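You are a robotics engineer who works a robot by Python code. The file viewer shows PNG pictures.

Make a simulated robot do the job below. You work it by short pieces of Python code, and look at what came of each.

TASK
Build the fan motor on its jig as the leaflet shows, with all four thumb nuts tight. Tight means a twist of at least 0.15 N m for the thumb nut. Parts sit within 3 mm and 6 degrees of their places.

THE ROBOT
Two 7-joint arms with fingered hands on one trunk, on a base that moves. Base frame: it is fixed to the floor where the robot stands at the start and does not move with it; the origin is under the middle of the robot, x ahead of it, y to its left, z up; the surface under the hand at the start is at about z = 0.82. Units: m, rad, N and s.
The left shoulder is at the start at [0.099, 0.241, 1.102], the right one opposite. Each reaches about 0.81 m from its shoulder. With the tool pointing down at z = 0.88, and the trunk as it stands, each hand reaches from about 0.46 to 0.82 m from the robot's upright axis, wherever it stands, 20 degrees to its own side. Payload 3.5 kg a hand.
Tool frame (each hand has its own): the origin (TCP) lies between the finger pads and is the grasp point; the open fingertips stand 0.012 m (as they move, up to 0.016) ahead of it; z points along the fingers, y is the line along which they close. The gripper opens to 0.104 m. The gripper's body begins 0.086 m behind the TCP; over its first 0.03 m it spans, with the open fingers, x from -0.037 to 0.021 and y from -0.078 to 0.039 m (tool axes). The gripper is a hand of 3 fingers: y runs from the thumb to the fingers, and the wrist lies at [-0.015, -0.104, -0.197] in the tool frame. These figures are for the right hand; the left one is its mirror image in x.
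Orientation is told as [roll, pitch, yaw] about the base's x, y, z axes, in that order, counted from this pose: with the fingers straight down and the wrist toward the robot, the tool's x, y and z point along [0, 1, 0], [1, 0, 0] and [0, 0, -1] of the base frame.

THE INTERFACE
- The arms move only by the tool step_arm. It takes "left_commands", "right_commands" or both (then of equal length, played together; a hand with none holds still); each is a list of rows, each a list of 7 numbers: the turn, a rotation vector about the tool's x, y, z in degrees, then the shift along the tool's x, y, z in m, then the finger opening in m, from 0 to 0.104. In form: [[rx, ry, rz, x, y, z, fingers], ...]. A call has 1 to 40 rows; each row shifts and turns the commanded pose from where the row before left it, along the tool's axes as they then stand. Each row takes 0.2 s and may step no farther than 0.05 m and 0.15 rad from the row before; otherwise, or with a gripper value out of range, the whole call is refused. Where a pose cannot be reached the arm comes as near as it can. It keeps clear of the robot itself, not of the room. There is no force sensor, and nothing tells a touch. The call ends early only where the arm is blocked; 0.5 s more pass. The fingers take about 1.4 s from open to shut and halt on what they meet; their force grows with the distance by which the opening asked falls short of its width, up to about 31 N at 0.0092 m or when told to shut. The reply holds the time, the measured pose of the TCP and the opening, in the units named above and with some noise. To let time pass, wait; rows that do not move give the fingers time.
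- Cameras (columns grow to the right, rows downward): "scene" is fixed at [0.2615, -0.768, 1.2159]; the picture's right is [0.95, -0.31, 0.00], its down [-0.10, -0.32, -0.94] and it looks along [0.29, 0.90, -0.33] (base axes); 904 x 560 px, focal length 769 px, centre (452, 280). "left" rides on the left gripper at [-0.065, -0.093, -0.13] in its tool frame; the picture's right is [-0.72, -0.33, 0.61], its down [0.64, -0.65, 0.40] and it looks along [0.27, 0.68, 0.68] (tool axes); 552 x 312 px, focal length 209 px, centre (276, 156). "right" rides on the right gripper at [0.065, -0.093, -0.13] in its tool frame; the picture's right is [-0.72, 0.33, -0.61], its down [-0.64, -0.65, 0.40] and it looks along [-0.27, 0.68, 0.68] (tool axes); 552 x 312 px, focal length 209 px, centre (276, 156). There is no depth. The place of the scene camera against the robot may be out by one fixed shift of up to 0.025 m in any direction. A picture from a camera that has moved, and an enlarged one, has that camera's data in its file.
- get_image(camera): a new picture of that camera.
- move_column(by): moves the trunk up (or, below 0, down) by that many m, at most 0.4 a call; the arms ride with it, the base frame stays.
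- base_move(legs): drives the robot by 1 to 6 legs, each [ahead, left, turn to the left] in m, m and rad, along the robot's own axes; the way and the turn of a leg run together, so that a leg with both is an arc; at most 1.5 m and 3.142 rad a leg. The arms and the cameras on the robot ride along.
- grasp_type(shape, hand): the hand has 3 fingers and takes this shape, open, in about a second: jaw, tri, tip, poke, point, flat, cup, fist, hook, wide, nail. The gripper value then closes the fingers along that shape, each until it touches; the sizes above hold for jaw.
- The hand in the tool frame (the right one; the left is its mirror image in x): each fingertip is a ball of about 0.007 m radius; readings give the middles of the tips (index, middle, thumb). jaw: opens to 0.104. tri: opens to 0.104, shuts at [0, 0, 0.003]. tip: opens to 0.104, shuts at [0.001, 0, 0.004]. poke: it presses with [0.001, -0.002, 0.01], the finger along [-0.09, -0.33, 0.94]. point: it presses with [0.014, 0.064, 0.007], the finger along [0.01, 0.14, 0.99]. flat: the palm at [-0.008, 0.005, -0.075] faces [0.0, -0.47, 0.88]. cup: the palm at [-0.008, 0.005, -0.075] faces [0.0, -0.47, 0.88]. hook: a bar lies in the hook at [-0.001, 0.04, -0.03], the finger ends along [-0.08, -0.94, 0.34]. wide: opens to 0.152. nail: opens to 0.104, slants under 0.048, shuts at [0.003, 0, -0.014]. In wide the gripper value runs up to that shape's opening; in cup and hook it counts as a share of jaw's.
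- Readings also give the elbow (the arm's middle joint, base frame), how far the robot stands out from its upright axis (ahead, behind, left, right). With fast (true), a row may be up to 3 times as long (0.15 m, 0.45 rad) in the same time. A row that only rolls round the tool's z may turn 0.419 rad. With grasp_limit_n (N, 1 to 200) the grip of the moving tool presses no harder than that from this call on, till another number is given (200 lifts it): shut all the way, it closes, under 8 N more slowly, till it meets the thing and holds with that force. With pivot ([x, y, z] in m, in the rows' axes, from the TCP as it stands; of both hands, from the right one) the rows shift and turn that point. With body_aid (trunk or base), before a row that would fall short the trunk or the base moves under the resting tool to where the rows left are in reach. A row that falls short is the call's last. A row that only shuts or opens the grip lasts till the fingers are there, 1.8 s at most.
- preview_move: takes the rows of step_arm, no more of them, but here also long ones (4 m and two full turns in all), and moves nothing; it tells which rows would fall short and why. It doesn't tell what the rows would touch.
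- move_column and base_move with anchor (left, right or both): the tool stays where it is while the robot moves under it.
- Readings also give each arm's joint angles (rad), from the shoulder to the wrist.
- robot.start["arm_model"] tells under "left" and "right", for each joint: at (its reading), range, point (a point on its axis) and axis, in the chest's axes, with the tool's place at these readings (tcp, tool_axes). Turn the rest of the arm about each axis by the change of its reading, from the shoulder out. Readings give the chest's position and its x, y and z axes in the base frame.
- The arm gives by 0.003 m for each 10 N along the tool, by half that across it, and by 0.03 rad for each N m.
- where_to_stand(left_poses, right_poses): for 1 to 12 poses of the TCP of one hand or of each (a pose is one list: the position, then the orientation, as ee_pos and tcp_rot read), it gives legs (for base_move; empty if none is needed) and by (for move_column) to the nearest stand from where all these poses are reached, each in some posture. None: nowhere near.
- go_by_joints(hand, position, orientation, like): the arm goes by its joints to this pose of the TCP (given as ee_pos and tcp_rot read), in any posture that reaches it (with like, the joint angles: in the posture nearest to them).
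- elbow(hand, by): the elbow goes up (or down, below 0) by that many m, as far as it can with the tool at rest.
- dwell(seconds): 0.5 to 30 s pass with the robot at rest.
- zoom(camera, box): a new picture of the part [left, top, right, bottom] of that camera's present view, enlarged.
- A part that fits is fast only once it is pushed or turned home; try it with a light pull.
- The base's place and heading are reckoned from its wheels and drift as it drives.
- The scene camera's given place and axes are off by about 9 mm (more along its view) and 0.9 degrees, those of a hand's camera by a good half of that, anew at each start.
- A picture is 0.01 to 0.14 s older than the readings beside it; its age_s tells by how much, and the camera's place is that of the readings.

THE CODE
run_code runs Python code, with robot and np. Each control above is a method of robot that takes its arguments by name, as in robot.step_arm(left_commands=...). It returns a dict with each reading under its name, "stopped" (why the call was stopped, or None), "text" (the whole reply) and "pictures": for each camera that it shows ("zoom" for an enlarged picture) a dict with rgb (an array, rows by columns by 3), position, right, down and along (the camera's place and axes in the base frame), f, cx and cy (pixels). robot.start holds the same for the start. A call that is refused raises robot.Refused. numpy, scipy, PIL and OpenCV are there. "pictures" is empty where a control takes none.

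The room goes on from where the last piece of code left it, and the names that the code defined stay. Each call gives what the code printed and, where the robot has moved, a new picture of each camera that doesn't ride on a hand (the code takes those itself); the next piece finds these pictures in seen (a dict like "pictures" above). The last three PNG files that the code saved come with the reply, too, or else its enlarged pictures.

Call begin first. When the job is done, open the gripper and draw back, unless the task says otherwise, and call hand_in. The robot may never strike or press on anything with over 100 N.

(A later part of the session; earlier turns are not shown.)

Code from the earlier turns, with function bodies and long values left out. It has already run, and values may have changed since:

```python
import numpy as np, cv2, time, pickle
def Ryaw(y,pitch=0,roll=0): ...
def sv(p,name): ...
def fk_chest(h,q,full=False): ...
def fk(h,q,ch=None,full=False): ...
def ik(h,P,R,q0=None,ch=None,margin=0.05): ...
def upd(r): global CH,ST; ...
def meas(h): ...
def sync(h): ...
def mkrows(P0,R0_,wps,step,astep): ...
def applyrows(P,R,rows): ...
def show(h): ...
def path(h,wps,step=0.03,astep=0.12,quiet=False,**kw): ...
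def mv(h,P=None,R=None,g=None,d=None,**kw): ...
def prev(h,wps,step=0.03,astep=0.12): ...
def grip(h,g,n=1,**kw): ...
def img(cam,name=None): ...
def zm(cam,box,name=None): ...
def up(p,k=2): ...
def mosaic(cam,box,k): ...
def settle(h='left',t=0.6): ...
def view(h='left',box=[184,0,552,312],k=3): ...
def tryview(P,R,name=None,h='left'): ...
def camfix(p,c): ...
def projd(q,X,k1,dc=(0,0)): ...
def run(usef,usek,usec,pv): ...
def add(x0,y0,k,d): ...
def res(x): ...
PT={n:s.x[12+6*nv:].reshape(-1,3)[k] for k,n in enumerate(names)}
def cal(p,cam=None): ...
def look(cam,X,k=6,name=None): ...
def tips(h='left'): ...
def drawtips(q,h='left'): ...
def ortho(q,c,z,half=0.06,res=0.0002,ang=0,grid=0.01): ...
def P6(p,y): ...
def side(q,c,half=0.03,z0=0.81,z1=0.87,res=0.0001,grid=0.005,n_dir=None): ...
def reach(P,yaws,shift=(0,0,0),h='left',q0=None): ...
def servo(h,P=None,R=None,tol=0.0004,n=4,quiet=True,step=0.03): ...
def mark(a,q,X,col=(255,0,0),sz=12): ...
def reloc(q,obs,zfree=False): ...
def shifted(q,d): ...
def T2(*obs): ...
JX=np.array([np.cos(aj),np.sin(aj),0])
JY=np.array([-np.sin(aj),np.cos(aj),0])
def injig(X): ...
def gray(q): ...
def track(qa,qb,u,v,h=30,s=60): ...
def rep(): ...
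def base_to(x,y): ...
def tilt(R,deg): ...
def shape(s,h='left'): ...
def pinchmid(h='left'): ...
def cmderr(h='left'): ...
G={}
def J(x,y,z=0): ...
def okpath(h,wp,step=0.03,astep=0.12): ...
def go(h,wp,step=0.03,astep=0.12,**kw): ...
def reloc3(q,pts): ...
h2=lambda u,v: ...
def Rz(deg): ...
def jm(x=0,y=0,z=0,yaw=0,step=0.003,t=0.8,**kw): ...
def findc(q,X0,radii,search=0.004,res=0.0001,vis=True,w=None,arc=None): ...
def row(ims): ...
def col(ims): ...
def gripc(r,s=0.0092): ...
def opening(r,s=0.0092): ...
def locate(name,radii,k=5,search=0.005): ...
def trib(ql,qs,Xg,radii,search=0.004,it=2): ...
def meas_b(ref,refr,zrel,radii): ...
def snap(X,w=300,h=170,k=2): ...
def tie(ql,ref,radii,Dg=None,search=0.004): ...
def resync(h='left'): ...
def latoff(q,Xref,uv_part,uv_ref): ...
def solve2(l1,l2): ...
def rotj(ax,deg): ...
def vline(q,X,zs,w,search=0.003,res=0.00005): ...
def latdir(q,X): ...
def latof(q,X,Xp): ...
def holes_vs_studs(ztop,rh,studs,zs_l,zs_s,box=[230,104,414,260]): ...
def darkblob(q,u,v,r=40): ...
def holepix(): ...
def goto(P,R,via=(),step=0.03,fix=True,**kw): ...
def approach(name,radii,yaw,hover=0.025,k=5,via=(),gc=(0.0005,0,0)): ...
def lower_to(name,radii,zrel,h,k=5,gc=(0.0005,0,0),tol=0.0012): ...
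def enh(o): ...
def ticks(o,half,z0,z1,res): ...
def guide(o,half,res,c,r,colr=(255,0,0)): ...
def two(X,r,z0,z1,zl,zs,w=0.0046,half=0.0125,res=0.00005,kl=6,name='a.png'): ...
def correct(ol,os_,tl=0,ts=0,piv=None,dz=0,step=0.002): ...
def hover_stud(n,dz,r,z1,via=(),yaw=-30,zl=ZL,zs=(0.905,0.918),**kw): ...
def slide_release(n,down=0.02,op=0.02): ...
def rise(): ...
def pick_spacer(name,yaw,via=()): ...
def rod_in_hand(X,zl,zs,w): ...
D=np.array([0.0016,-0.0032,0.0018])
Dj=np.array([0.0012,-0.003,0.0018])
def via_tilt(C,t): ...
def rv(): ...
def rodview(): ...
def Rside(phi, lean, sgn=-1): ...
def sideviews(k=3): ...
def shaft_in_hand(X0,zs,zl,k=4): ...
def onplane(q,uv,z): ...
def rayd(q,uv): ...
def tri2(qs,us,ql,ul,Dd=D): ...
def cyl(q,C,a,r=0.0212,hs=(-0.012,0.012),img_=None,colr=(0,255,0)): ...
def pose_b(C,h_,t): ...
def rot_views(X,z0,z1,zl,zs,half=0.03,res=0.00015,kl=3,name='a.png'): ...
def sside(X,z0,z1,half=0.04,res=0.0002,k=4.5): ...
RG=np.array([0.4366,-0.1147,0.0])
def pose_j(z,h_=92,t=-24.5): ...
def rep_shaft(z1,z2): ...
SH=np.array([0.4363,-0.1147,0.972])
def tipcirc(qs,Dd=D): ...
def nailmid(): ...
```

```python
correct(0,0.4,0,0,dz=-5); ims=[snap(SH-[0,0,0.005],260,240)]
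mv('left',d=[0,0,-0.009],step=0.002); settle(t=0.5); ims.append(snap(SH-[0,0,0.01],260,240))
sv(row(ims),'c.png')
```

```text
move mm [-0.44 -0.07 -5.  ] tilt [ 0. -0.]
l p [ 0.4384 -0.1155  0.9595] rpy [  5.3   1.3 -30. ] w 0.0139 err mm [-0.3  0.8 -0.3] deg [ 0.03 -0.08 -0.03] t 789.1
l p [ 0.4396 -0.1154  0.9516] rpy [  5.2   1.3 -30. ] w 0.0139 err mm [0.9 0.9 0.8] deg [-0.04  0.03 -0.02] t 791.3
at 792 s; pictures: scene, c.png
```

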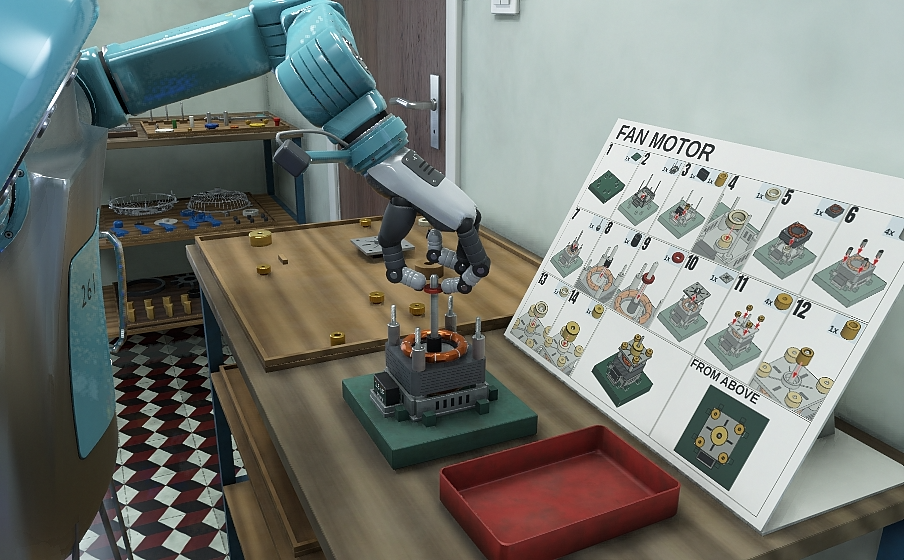

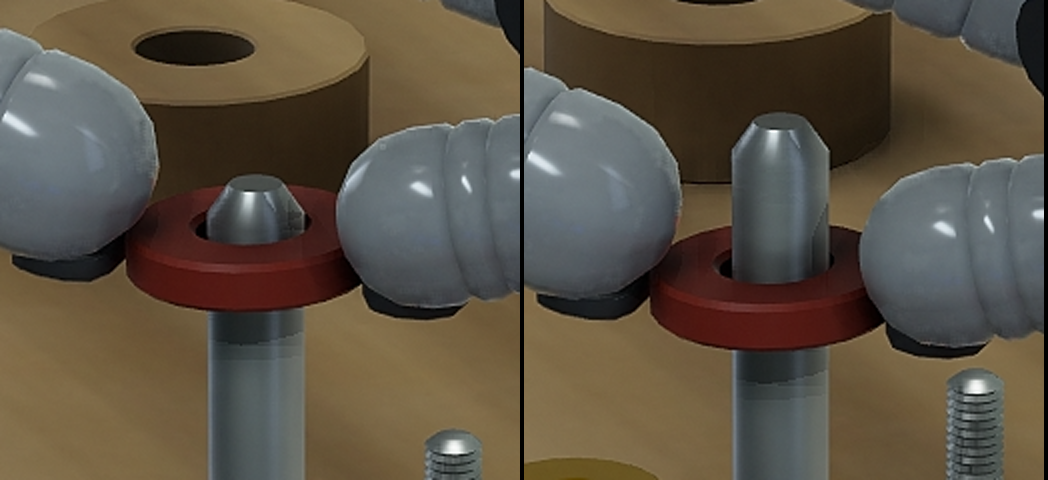

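```python
mv('left',d=[0,0,-0.007],step=0.002,quiet=True); grip('left',0.03); settle(t=0.8)
mv('left',d=[0,0,0.07],step=0.01,quiet=True); settle(t=0.5)
sv(sside(RG,0.88,0.98,0.03,0.00012,5),'a.png')
sv(look('scene',np.array([0.495,0.408,0.845]),6),'b.png')
print({k:PT[k] for k in ('pA','pB','pC','pD')})
```

```text
{'pA': array([0.5305, 0.3817, 0.8455]), 'pB': array([0.5214, 0.443 , 0.8457]), 'pC': array([0.4599, 0.4341, 0.8453]), 'pD': array([0.4685, 0.3722, 0.8466])}
at 797 s; pictures: scene, a.png, b.png
```

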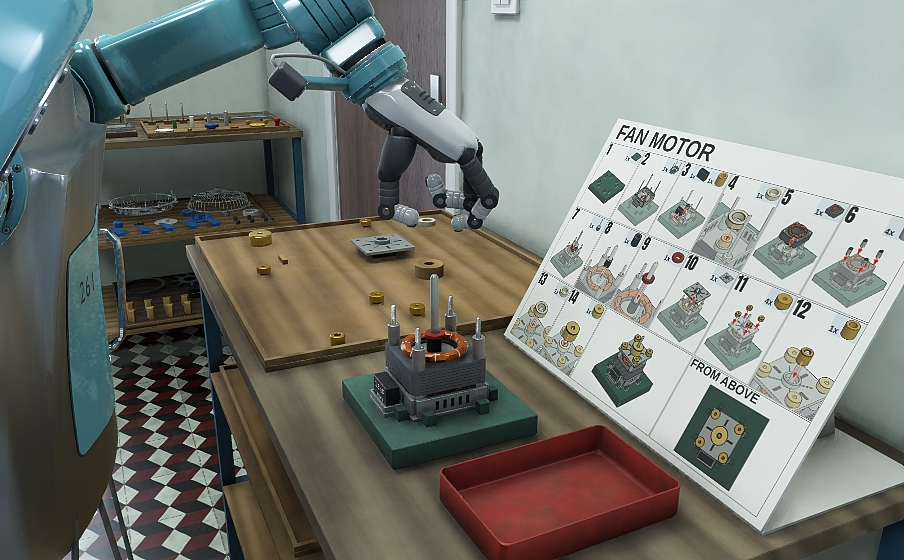

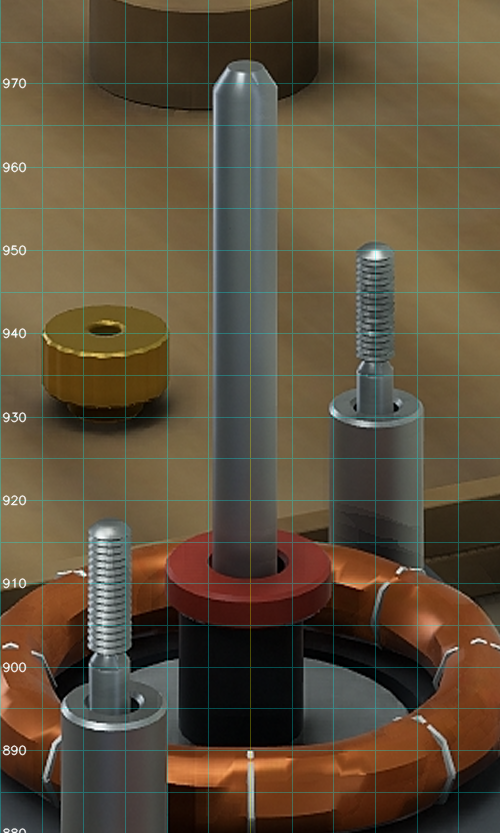

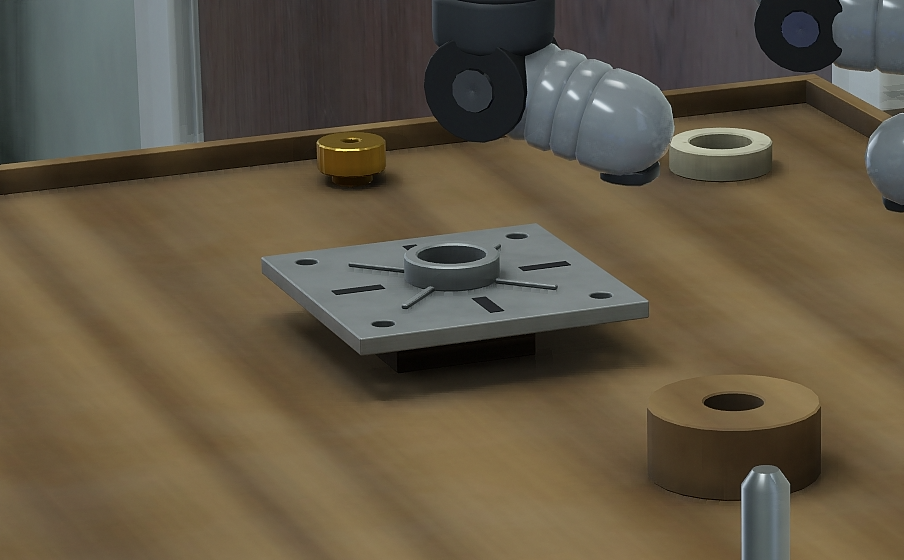

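```python
PC=np.mean([PT[k] for k in ('pA','pB','pC','pD')],0); print(PC, reach(PC+D,[-90,-82,-70,8]))
go('left',[([0.47,0.05,1.02],-50),([0.49,0.33,0.96],-81.6)],quiet=True); shape('jaw')
Rp=Ryaw(-81.6)
goto(PC+D+[0,0,0.045],Rp,step=0.02)
ql=cal(mosaic('left',[200,60,476,260],4)); sv(drawtips(ql),'b.png')
sv(ortho(ql,(PC+D)[:2],PC[2]+D[2],0.05,0.000125,8.4),'a.png')
Hs={}
for k in ('pA','pB','pC','pD'):
    X,a=findc(ql,np.r_[PT[k][:2],PC[2]]+D,[0.003],0.004); Hs[k]=X; print(k,(X-PT[k])*1000)
```

```text
[0.4951 0.4078 0.8458]   -90  -82  -70    8
l p [0.4973 0.4052 0.8929] rpy [  0.1   0.3 -81.6] w 0.1036 err mm [0.6 0.6 0.3] deg [ 0.29 -0.01  0.01] t 804.0
pA [-0.5    -3.1     2.0866]
pB [-1.3    -7.      1.8632]
pC [ 0.7    -3.4     2.2593]
pD [ 0.7    -2.2     0.9909]
at 804 s; pictures: scene, b.png, a.png
```

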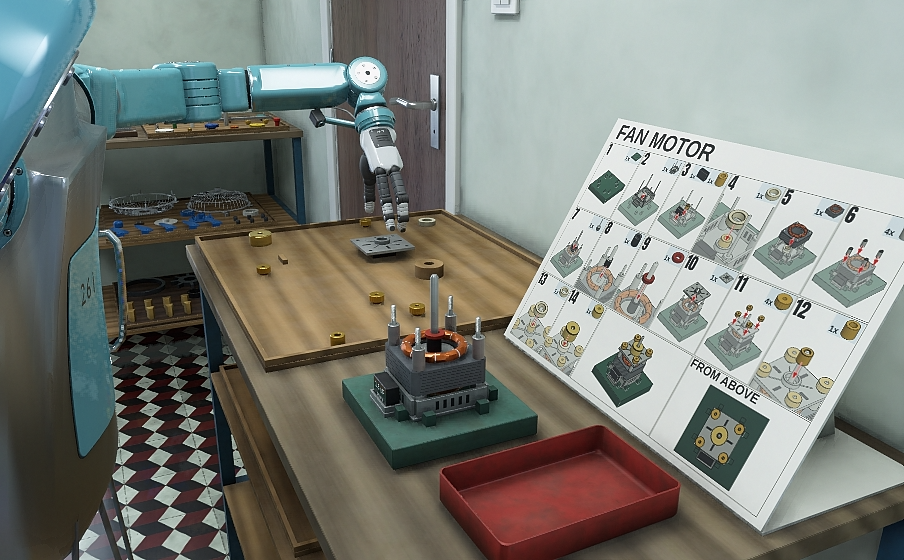

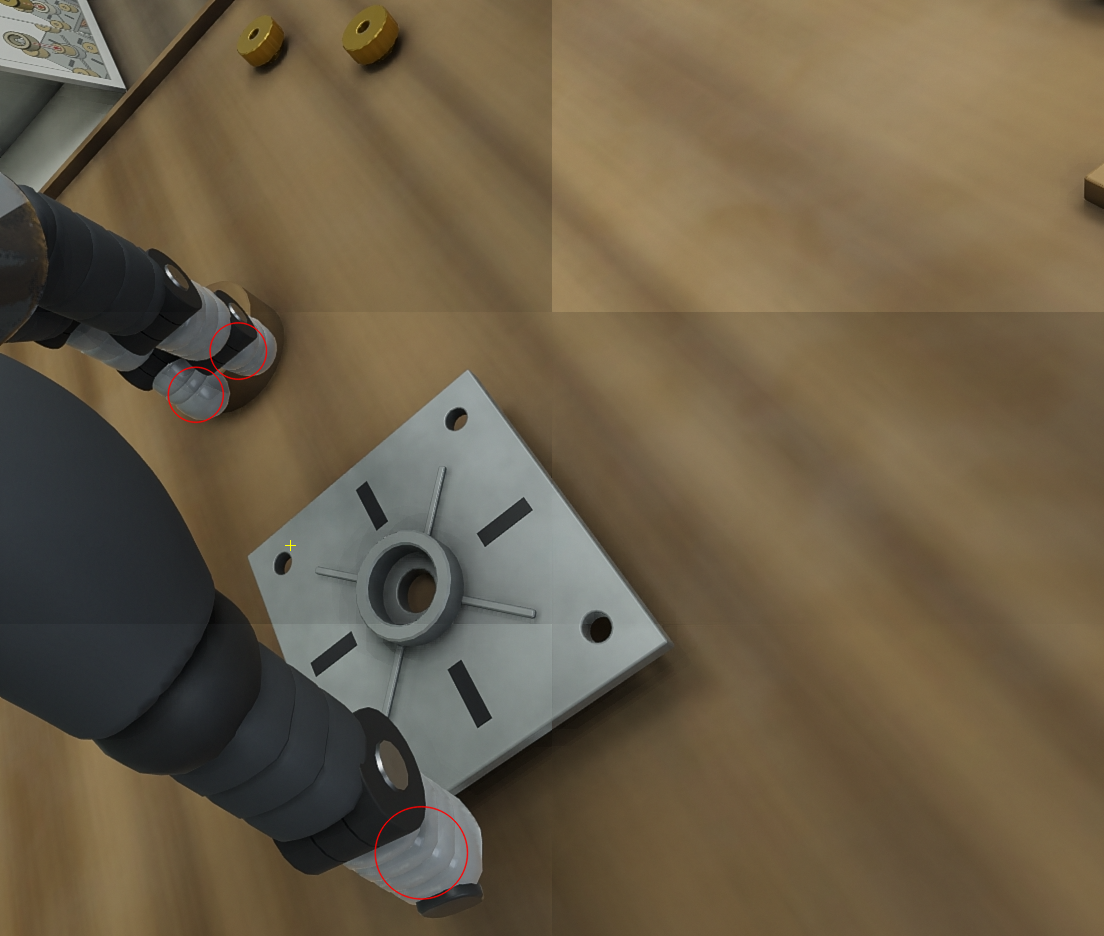

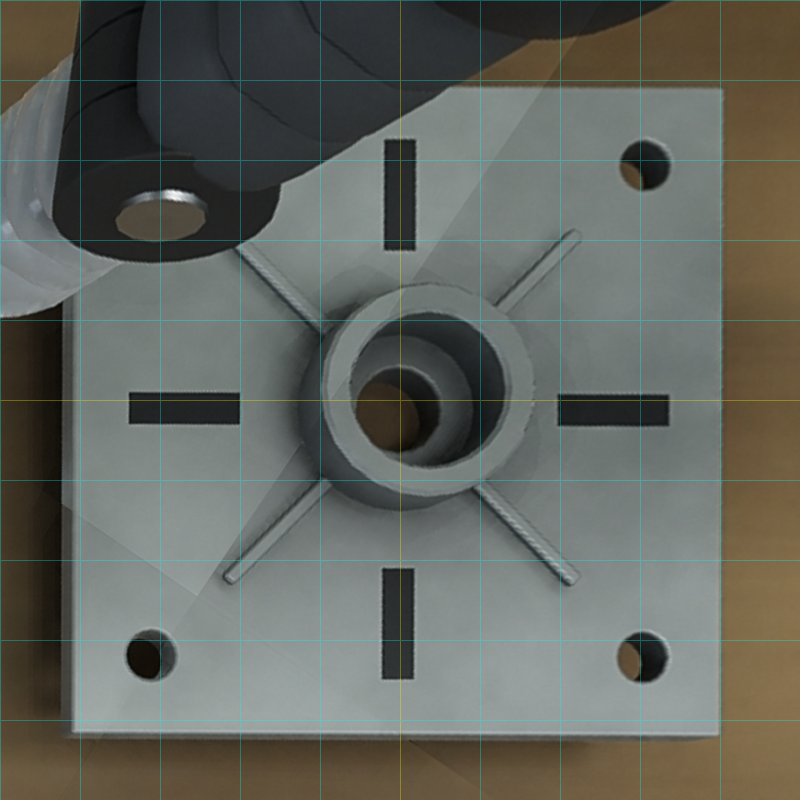

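```python
PCr=PC+D+np.array([-0.0014,0.0001,0])
grip('left',0.096)
goto(np.r_[PCr[:2],0.8487]-Rp@np.array([0.0005,-0.0005,0]),Rp,step=0.008)
qs=look('scene',PC,6); sv(tipcirc(qs),'a.png'); print(tips()-D,ST['left_fingertips'])
ql=cal(mosaic('left',[200,60,476,260],4)); sv(drawtips(ql),'b.png')
P,R=meas('left')
for k in ('pC','pD'):
    X,a=findc(ql,np.r_[PT[k][:2],PC[2]]+D,[0.0032],0.004); print(k,(X-PT[k])*1000, R.T@(X-P)*1000)
```

```text
l p [0.4948 0.4048 0.8486] rpy [  0.1   0.3 -81.6] w 0.0935 err mm [-0.   0.7 -0.1] deg [ 0.29 -0.01  0.01] t 806.9
[[0.4952 0.3526 0.8421]
 [0.5122 0.3553 0.8424]
 [0.4849 0.4637 0.8454]] [[-0.0061, 0.0551, 0.0044], [0.0111, 0.0549, 0.0041], [-0.0001, -0.0563, 0.0017]]
pC [ 0.1    -2.6     2.2593] [-30.5528 -31.524    1.131 ]
pD [ 0.3    -1.      0.9909] [-30.6717  29.47     0.8259]
at 807 s; pictures: scene, a.png, b.png
```

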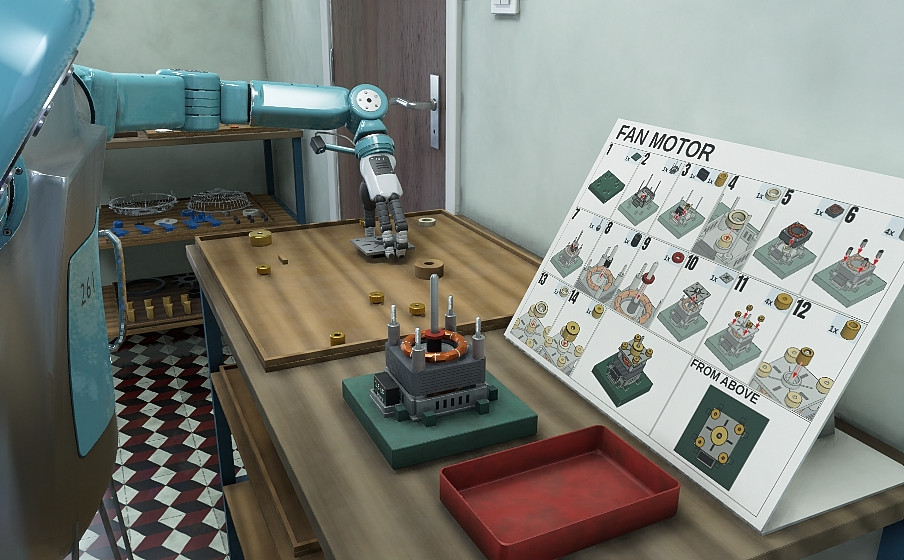

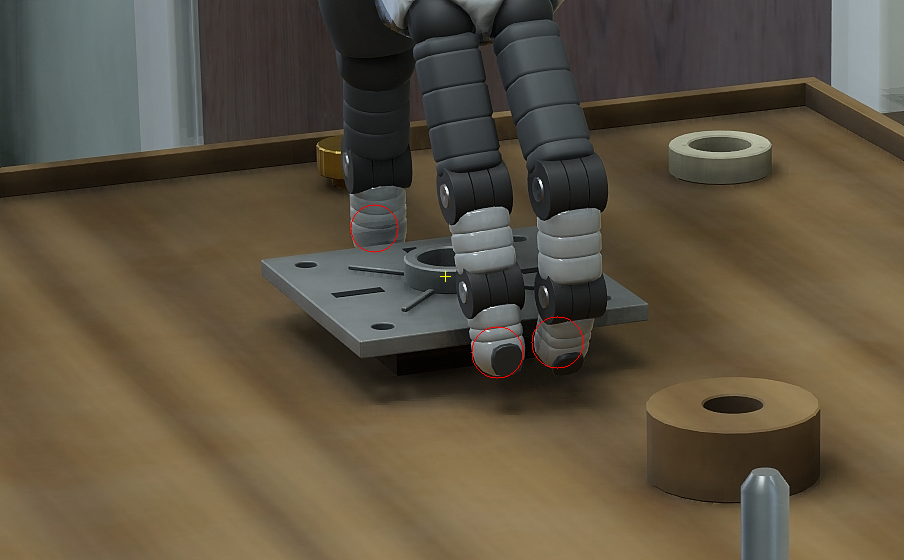

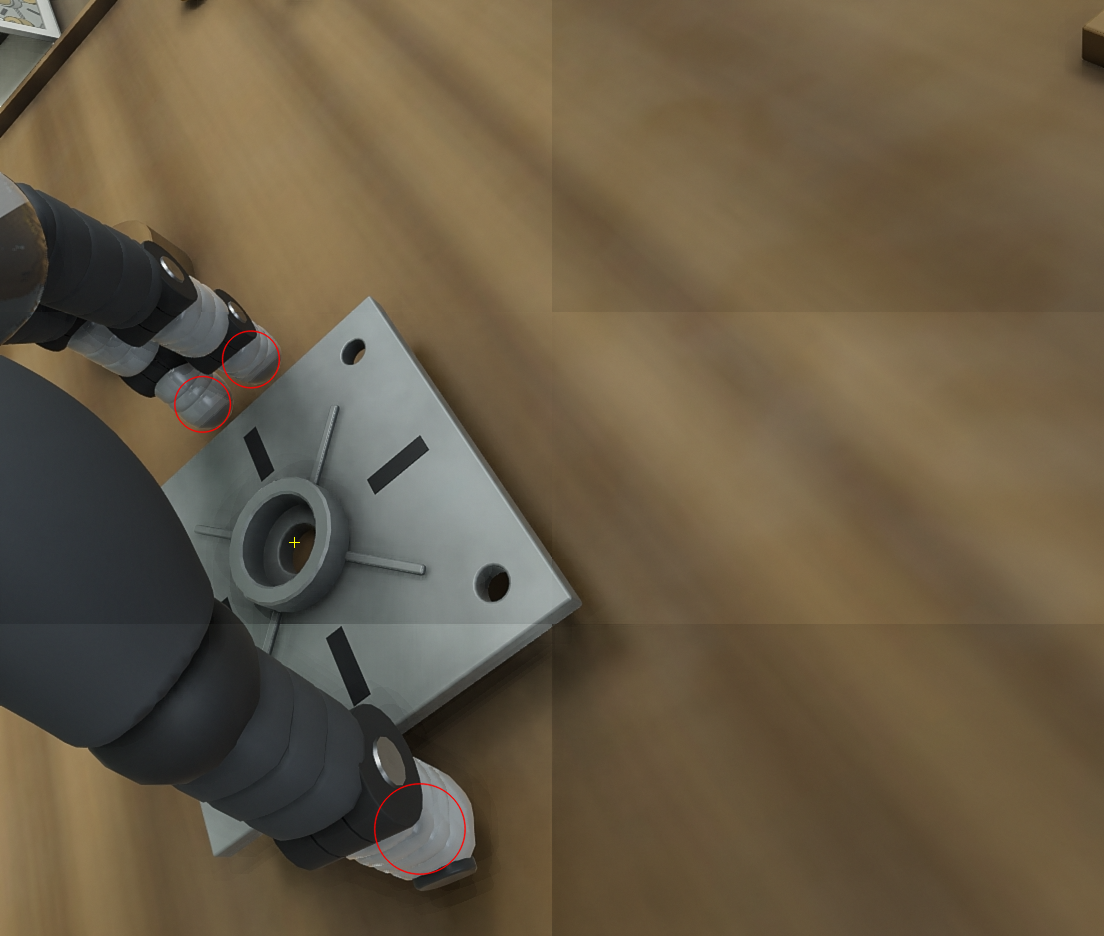

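```python
grip('left',0.0,grasp_limit_n=14); settle(t=0.8); print(ST['left_fingertips'],ST['left_grip_width'])
q0=look('scene',PC,6)
mv('left',d=[0,0,0.008],step=0.003); settle(t=0.6); q1=look('scene',PC,6); print(ST['left_fingertips'],ST['left_grip_width'])
l1=look('left',meas('left')[0]+Rp@[-0.02,-0.01,0],2.5)
settle(t=5); q2=look('scene',PC,6); print(ST['left_fingertips'],ST['left_grip_width'])
l2=look('left',meas('left')[0]+Rp@[-0.02,-0.01,0],2.5)
sv(col([q['rgb'][160:420,200:700] for q in (q0,q1,q2)]),'a.png'); sv(row([l1['rgb'],l2['rgb']]),'b.png')
```

```text
[[-0.0062, 0.0463, 0.0039], [0.0109, 0.0478, 0.0041], [0.0006, -0.0456, 0.0032]] 0.0759
l p [0.4976 0.4055 0.856 ] rpy [  0.1   0.3 -81.6] w 0.076 err mm [ 2.8  1.4 -0.7] deg [ 0.29 -0.01  0.01] t 809.6
[[-0.0062, 0.0463, 0.0039], [0.0103, 0.0461, 0.0039], [0.0006, -0.0456, 0.0032]] 0.076
[[-0.0062, 0.0463, 0.0039], [0.0103, 0.0461, 0.0039], [0.0006, -0.0456, 0.0032]] 0.076
at 815 s; pictures: scene, a.png, b.png
```

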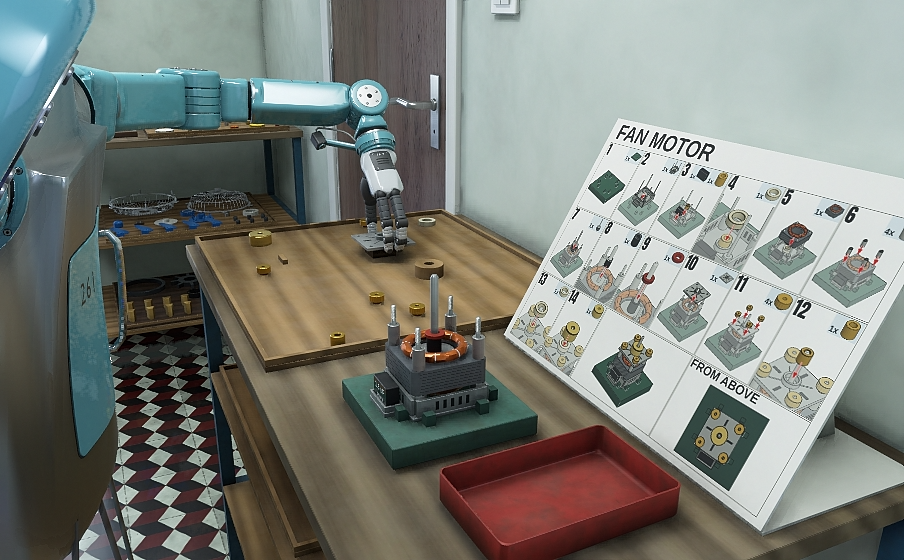

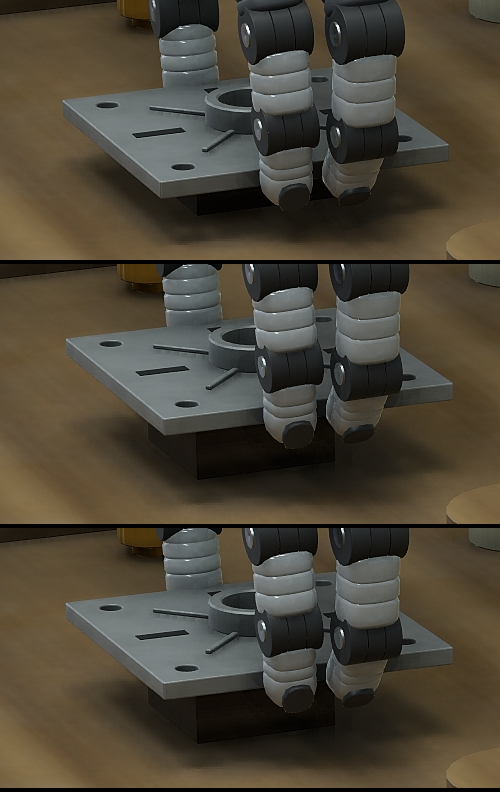

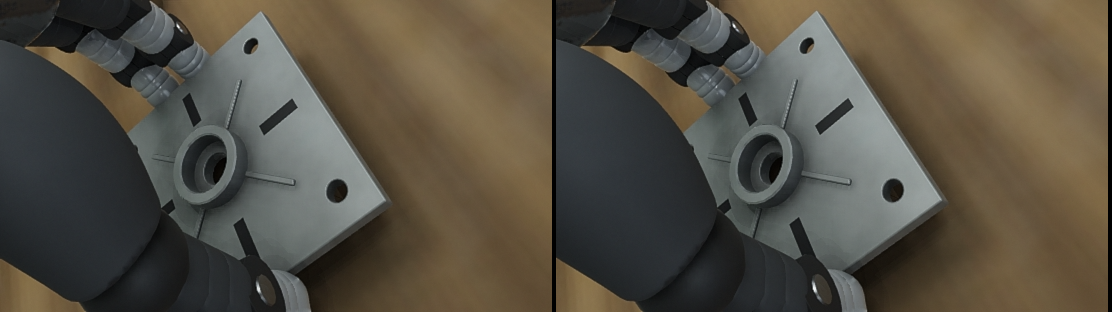

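```python
mv('left',d=[0,0,0.05],step=0.012,quiet=True)
Rj=Ryaw(-82.1); gp=np.array([0.0003,-0.001,0])
goto(SH+Dj+[0,0,0.032]-Rj@gp,Rj,via=[([0.50,0.30,0.96],-82),([0.47,0.05,1.01],-82)],step=0.022,fix=False)
goto(SH+Dj+[0,0,0.012]-Rj@gp,Rj,step=0.006); print(ST['left_fingertips'])
m=cal(mosaic('left',[200,60,476,260],4)); sv(drawtips(m),'b.png')
qs=look('scene',SH-[0,0,0.02],4.5); sv(qs,'a.png')
```

```text
l p [ 0.4327 -0.118   1.0052] rpy [  0.2   0.5 -82.2] w 0.0745 err mm [-4.6  0.7 -0.6] deg [ 0.48 -0.11 -0.06] t 822.9
l p [ 0.4387 -0.1187  0.9851] rpy [  0.1   0.5 -82.2] w 0.0745 err mm [ 1.4  0.  -0.7] deg [ 0.46  0.01 -0.06] t 824.6
[[-0.0053, 0.0447, 0.0038], [0.0103, 0.0461, 0.0039], [0.0002, -0.046, 0.0029]]
at 825 s; pictures: scene, b.png, a.png
```

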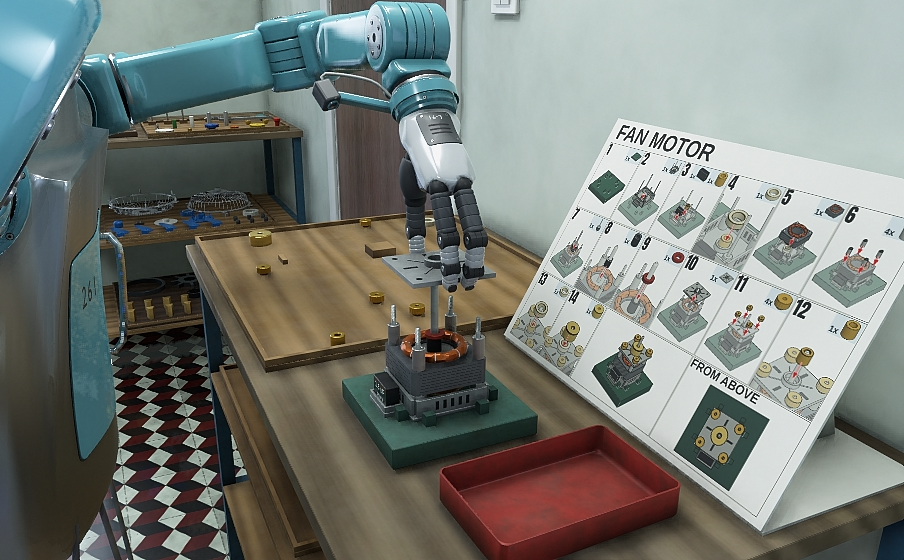

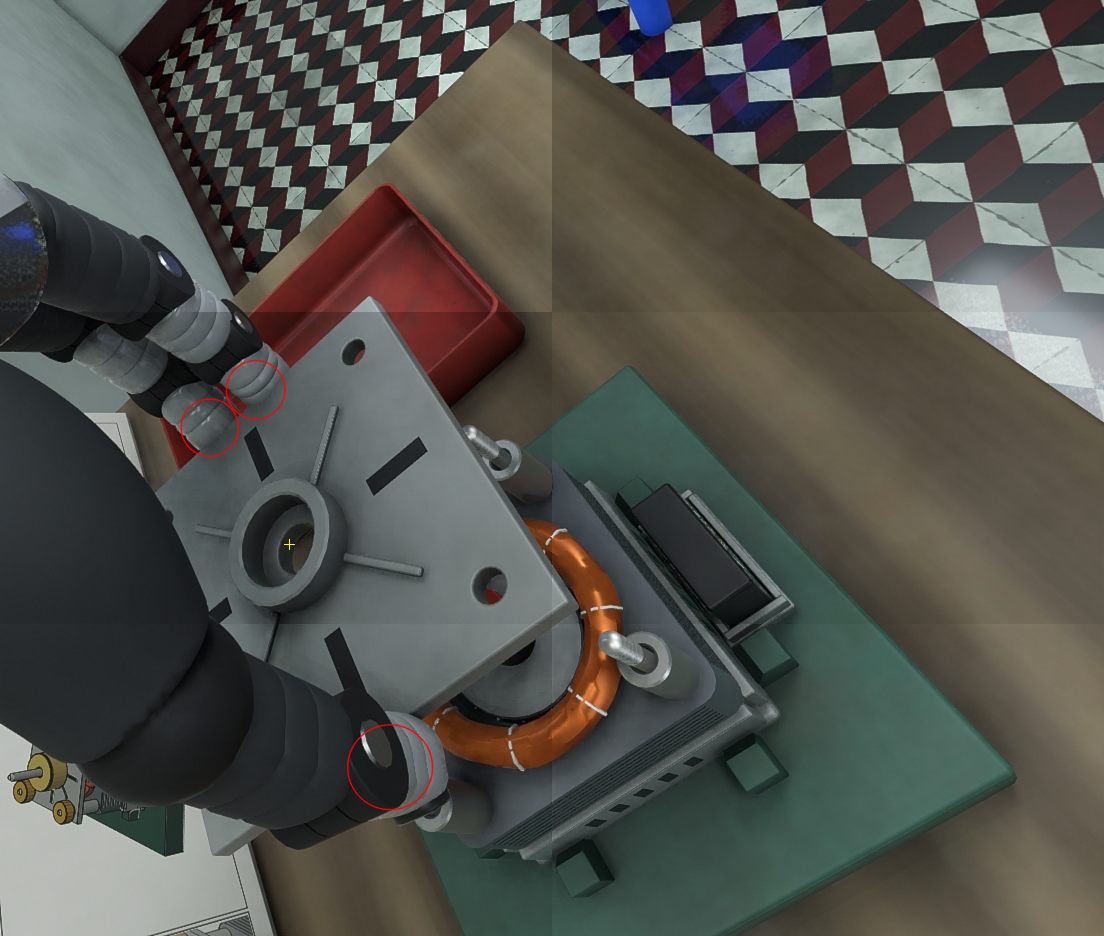

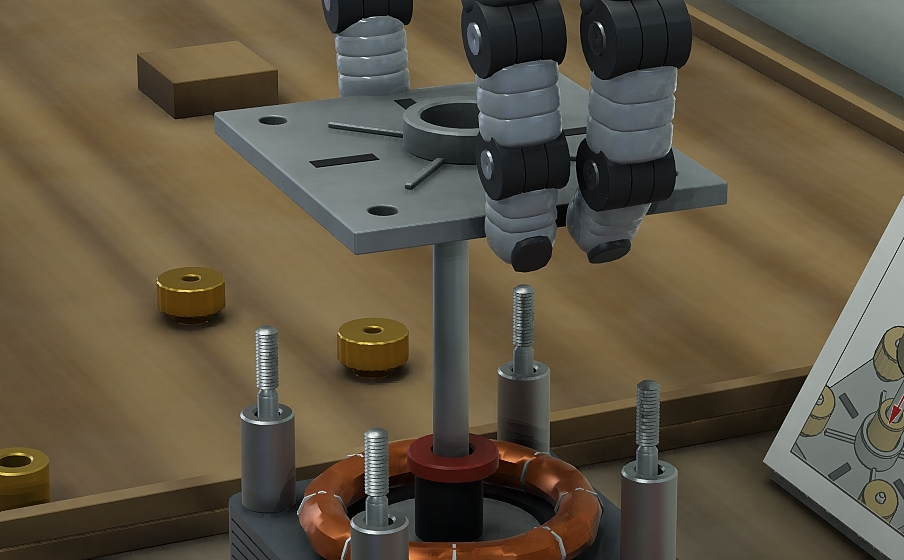

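```python
out,im,qs,m=holes_vs_studs(0.9822,0.0031,'AB',(0.921,0.931),(0.921,0.932),box=[230,104,414,260]); sv(im,'a.png')
```

```text
A lat [-0.6   2.43] jig mm [ 1.85 -2.  ] z 0.9829
B lat [-0.42  1.79] jig mm [ 1.05 -2.14] z 0.9827
left heading 6.99 len 61.03
scene heading 7.26 len 62.78
at 825 s; pictures: a.png
```

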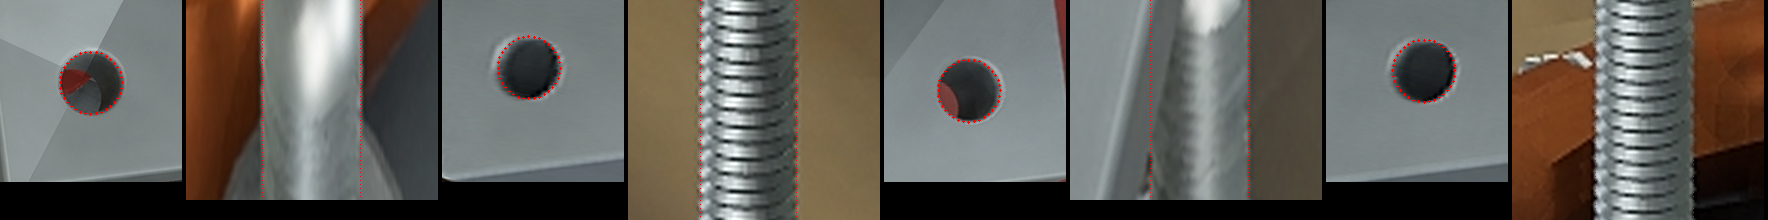

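```python
jm(-1.4,2.2,-3,0.75)
out,im,qs,m=holes_vs_studs(0.9798,0.0031,'AB',(0.921,0.931),(0.921,0.932),box=[230,104,414,260]); sv(im,'a.png')
sv(up(look('left',SH+Dj+[0,0,0.008],6),2),'b.png')
```

```text
l p [ 0.437  -0.1172  0.983 ] rpy [  0.2   0.4 -81.6] w 0.0745 err mm [ 1.3 -0.5  0.2] deg [ 0.42 -0.11 -0.24] t 825.4
A lat [ 0.75 -0.96] jig mm [-0.96  0.17] z 0.9799
B lat [-0.39  0.02] jig mm [0.25 0.56] z 0.9795
left heading 8.83 len 60.8
scene heading 8.96 len 62.44
at 826 s; pictures: scene, a.png, b.png
```

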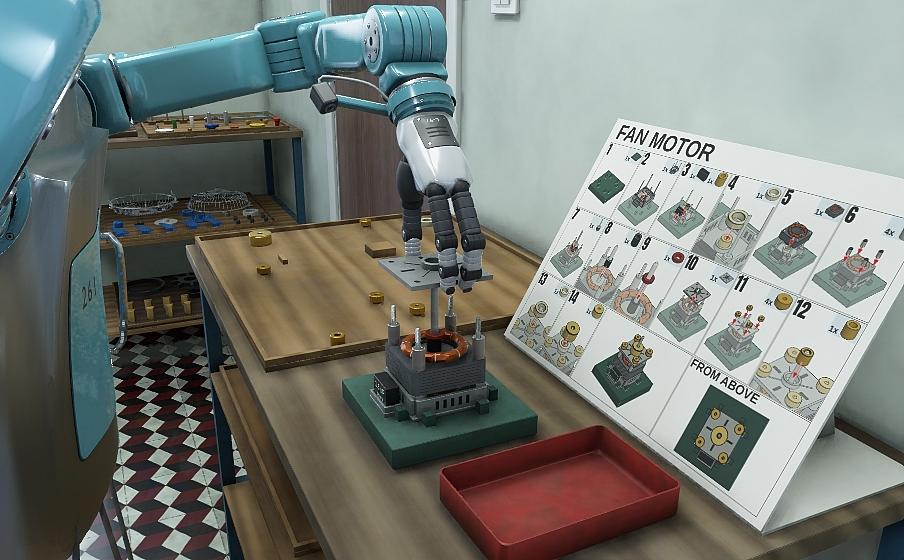

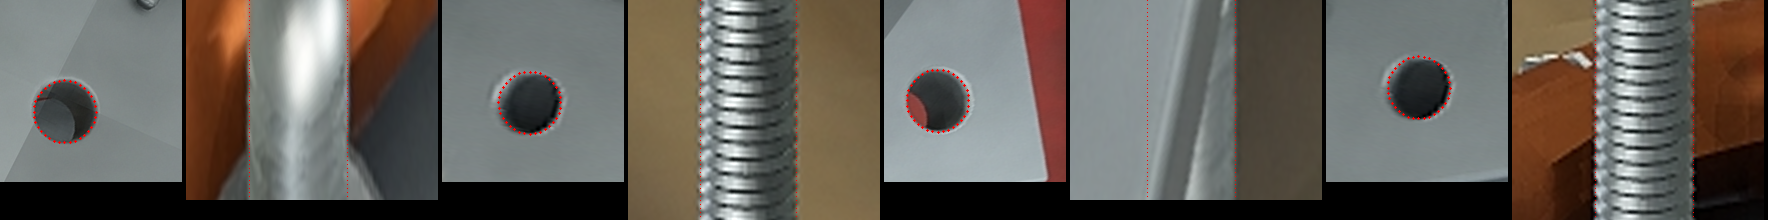

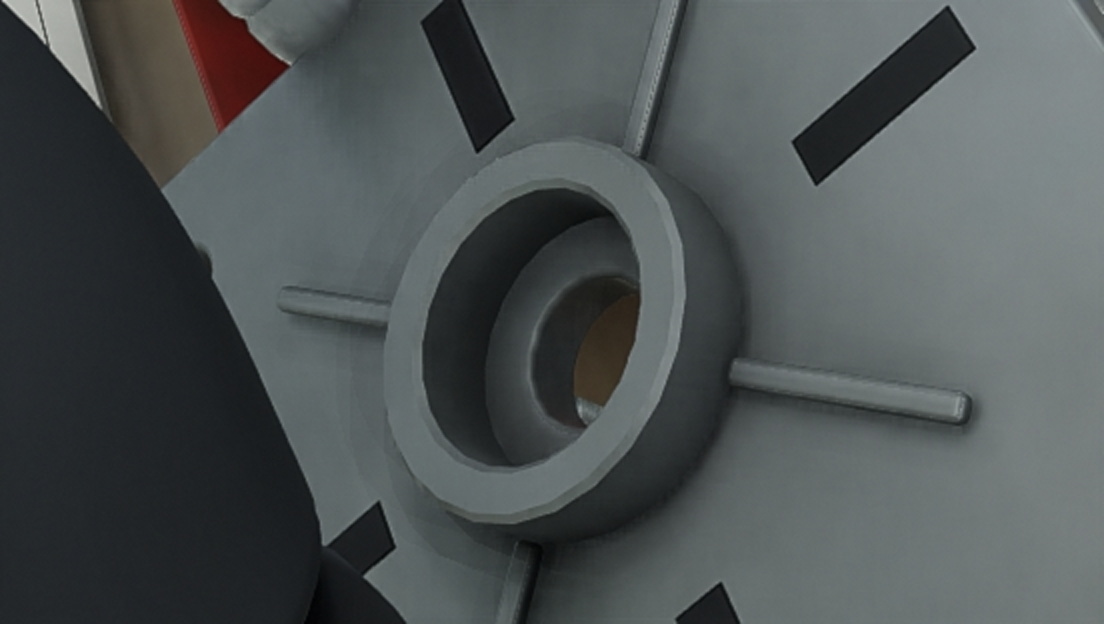

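```python
jm(0.3,-0.6,-8,-0.5,step=0.002); a=up(look('left',SH+Dj,6),1)
jm(0,0,-27,0,step=0.004); print(ST['left_fingertips'])
qs=look('scene',SH-[0,0,0.035],5); sv(qs,'a.png')
m=cal(mosaic('left',[230,104,414,260],6)); sv(m,'b.png')
```

```text
l p [ 0.4393 -0.1176  0.9756] rpy [  0.2   0.5 -82.3] w 0.0737 err mm [ 3.3 -0.3  0.8] deg [ 0.48 -0.11 -0.43] t 827.5
l p [ 0.4386 -0.1176  0.9469] rpy [  0.1   0.4 -82.1] w 0.0752 err mm [ 2.6 -0.3 -0.9] deg [ 0.41 -0.   -0.26] t 830.0
[[-0.0053, 0.0447, 0.0038], [0.0103, 0.0461, 0.0039], [-0.0001, -0.0462, 0.0027]]
at 831 s; pictures: scene, a.png, b.png
```

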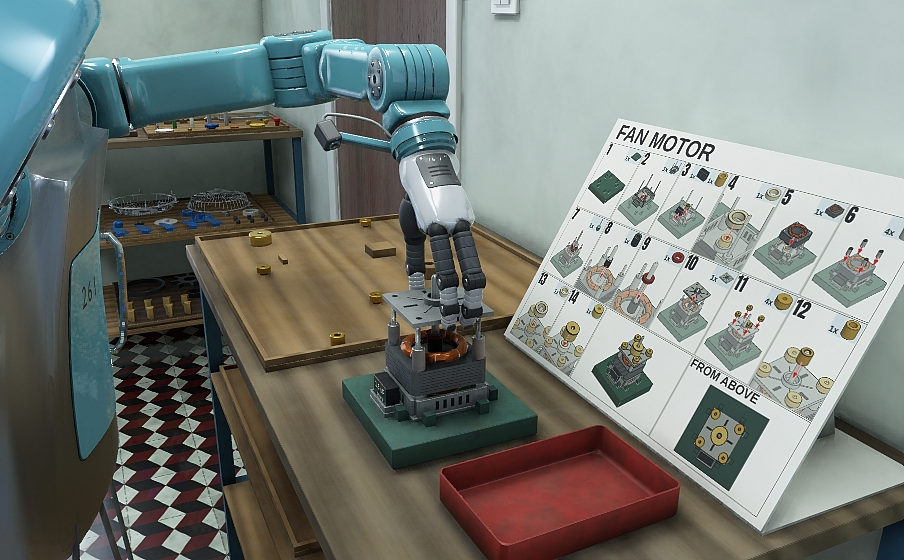

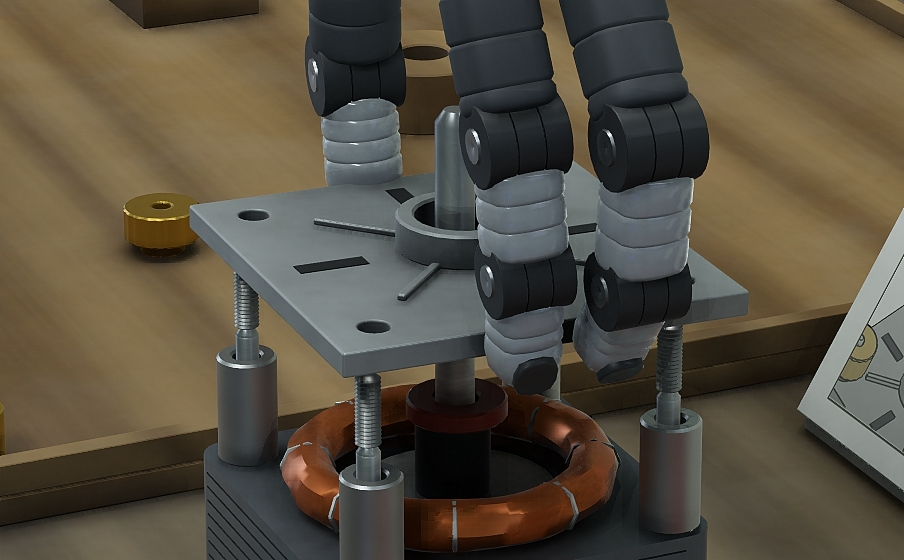

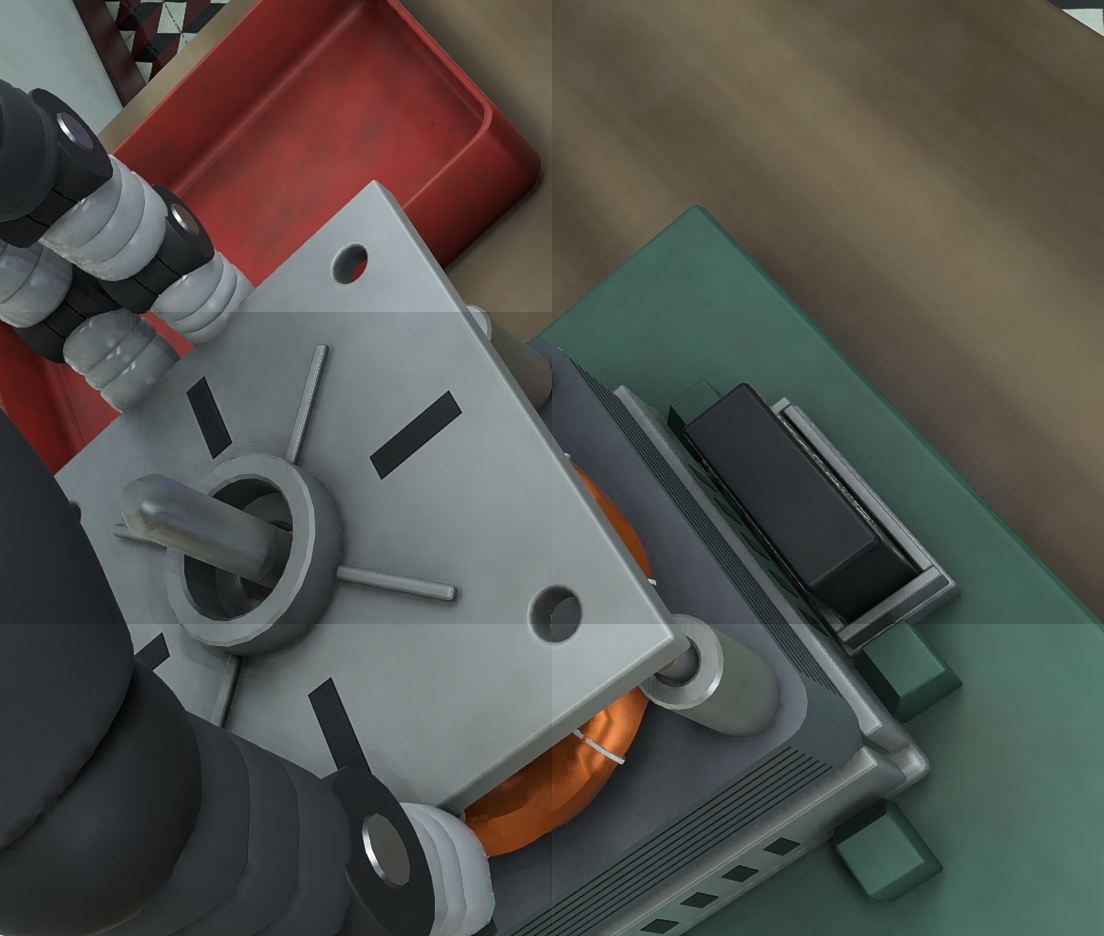

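```python
def plate_meas(ztop,zsh=(0.955,0.966)):
    m=cal(mosaic('left',[230,104,414,260],6)); qs=cal(mosaic('scene',[360,250,510,400],6)); ims=[]; A=[];b=[]
    def eq(X,lat,off):
        r=np.array(X[:2])-RG[:2]; A.append([lat@JX[:2],lat@JY[:2],lat@np.array([-r[1],r[0]])*1000*np.pi/180]); b.append(off*1000)
    H={}
    for n in 'AB':
        X=G['t'+n].copy(); X[2]=ztop
        Xh,a=findc(qs,X,[0.0032],0.004); s,bb=vline(qs,X,(0.919,0.926),0.0046); ims+=[a,bb]; eq(X,latdir(qs,X),latof(qs,X,Xh)-s); H[n]=Xh
    # hand camera: hole A against spacer/stud A, boss against shaft
    X=G['tA'].copy()+Dj; X[2]=ztop+Dj[2]
    Xh,a=findc(m,X,[0.0032],0.004); Xs,bb=findc(m,np.r_[X[:2],0.9145+Dj[2]],[0.0057,0.0031],0.004); ims+=[a,bb]
    o=side(m,X,0.0125,0.905,ztop+0.008,0.0001,0.0025); eq(G['tA'],latdir(m,X),latof(m,X,Xh)-latof(m,X,Xs))
    Xc=RG+Dj+[0,0,ztop+0.007]; Xh,a=findc(m,Xc,[0.0125,0.0094],0.004); s,bb=vline(m,Xc,zsh,0.0078); ims+=[a,bb]
    eq(RG,latdir(m,Xc),latof(m,Xc,Xh)-s)
    s2,_=vline(qs,RG,(0.9145,0.918),0.0078)
    sol=np.linalg.lstsq(np.array(A),np.array(b),rcond=None)[0]; d=H['A']-H['B']
    print('lats',np.round(b,2),'sol x,y,yaw',np.round(sol,2),'res',np.round(np.array(A)@sol-b,2),'heading',round(np.degrees(np.arctan2(d[1],d[0]))-90,2),'shaft scene',round(s2*1000,2))
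    sv(row(ims),'a.png'); sv(o,'b.png'); return sol
sol=plate_meas(0.9437)
```

```text
lats [ 1.59  1.15 -1.48 -0.68] sol x,y,yaw [ 1.38 -0.57 -0.61] res [ 0.1  -0.08  0.12 -0.11] heading 7.38 shaft scene 0.23
at 831 s; pictures: b.png
```

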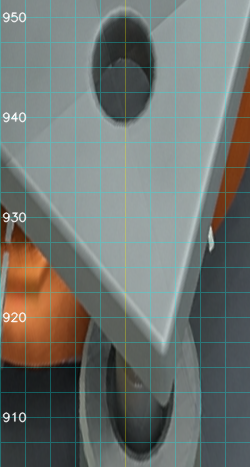

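```python
jm(-1.3,0.5,-2,0.4,step=0.002); sol=plate_meas(0.9417)
sv(look('scene',SH-[0,0,0.035],6),'c.png')
```

```text
l p [ 0.437  -0.1155  0.9446] rpy [  0.    0.3 -81.6] w 0.0752 err mm [ 2.3  1.5 -1.2] deg [ 0.28  0.04 -0.14] t 831.7
lats [ 0.18  0.29 -1.27 -0.57] sol x,y,yaw [ 0.57  0.61 -0.27] res [ 0.22 -0.19  0.27 -0.25] heading 7.93 shaft scene 0.23
at 832 s; pictures: scene, b.png, c.png
```

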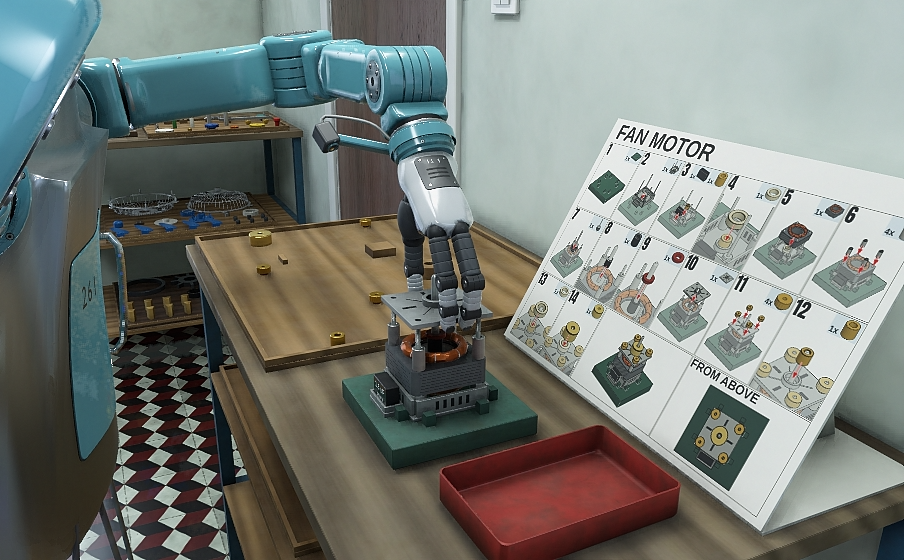

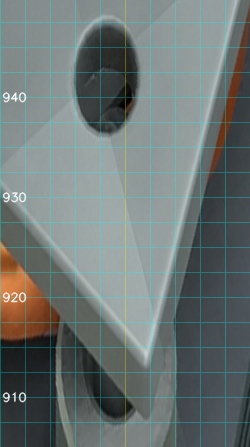

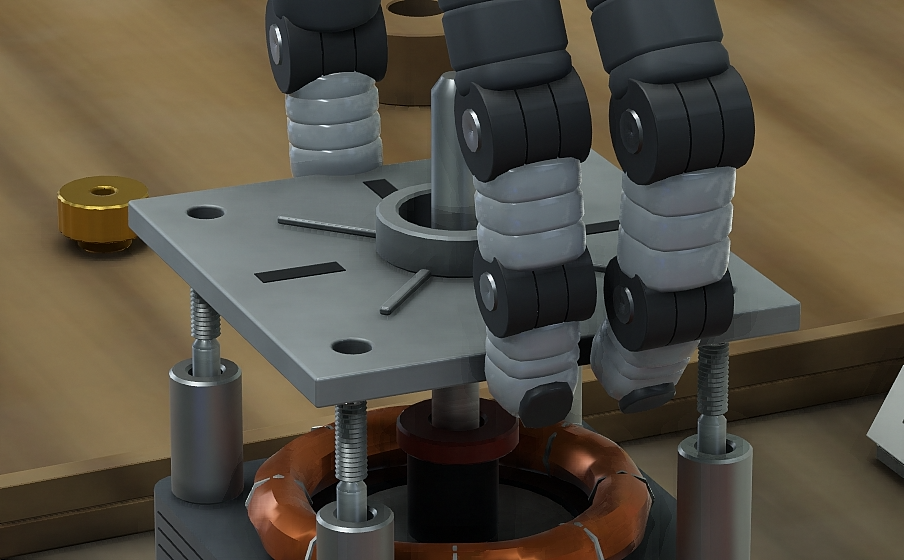

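```python
jm(-0.4,-0.5,-1,0,step=0.002); jm(0,0,-8,0,step=0.0015); print(ST['left_fingertips'])
sv(look('scene',SH-[0,0,0.04],6),'c.png'); sv(cal(mosaic('left',[230,104,414,260],6)),'b.png')
```

```text
l p [ 0.4377 -0.1177  0.9432] rpy [  0.1   0.3 -81.8] w 0.0752 err mm [ 3.4 -0.2 -1.6] deg [ 0.36 -0.06 -0.31] t 833.1
l p [ 0.4373 -0.1175  0.9377] rpy [  0.1   0.5 -81.7] w 0.0752 err mm [3.  0.  0.9] deg [ 0.47 -0.05 -0.25] t 835.3
[[-0.0053, 0.0447, 0.0038], [0.0103, 0.0461, 0.0039], [-0.0001, -0.0462, 0.0027]]
at 836 s; pictures: scene, c.png, b.png
```

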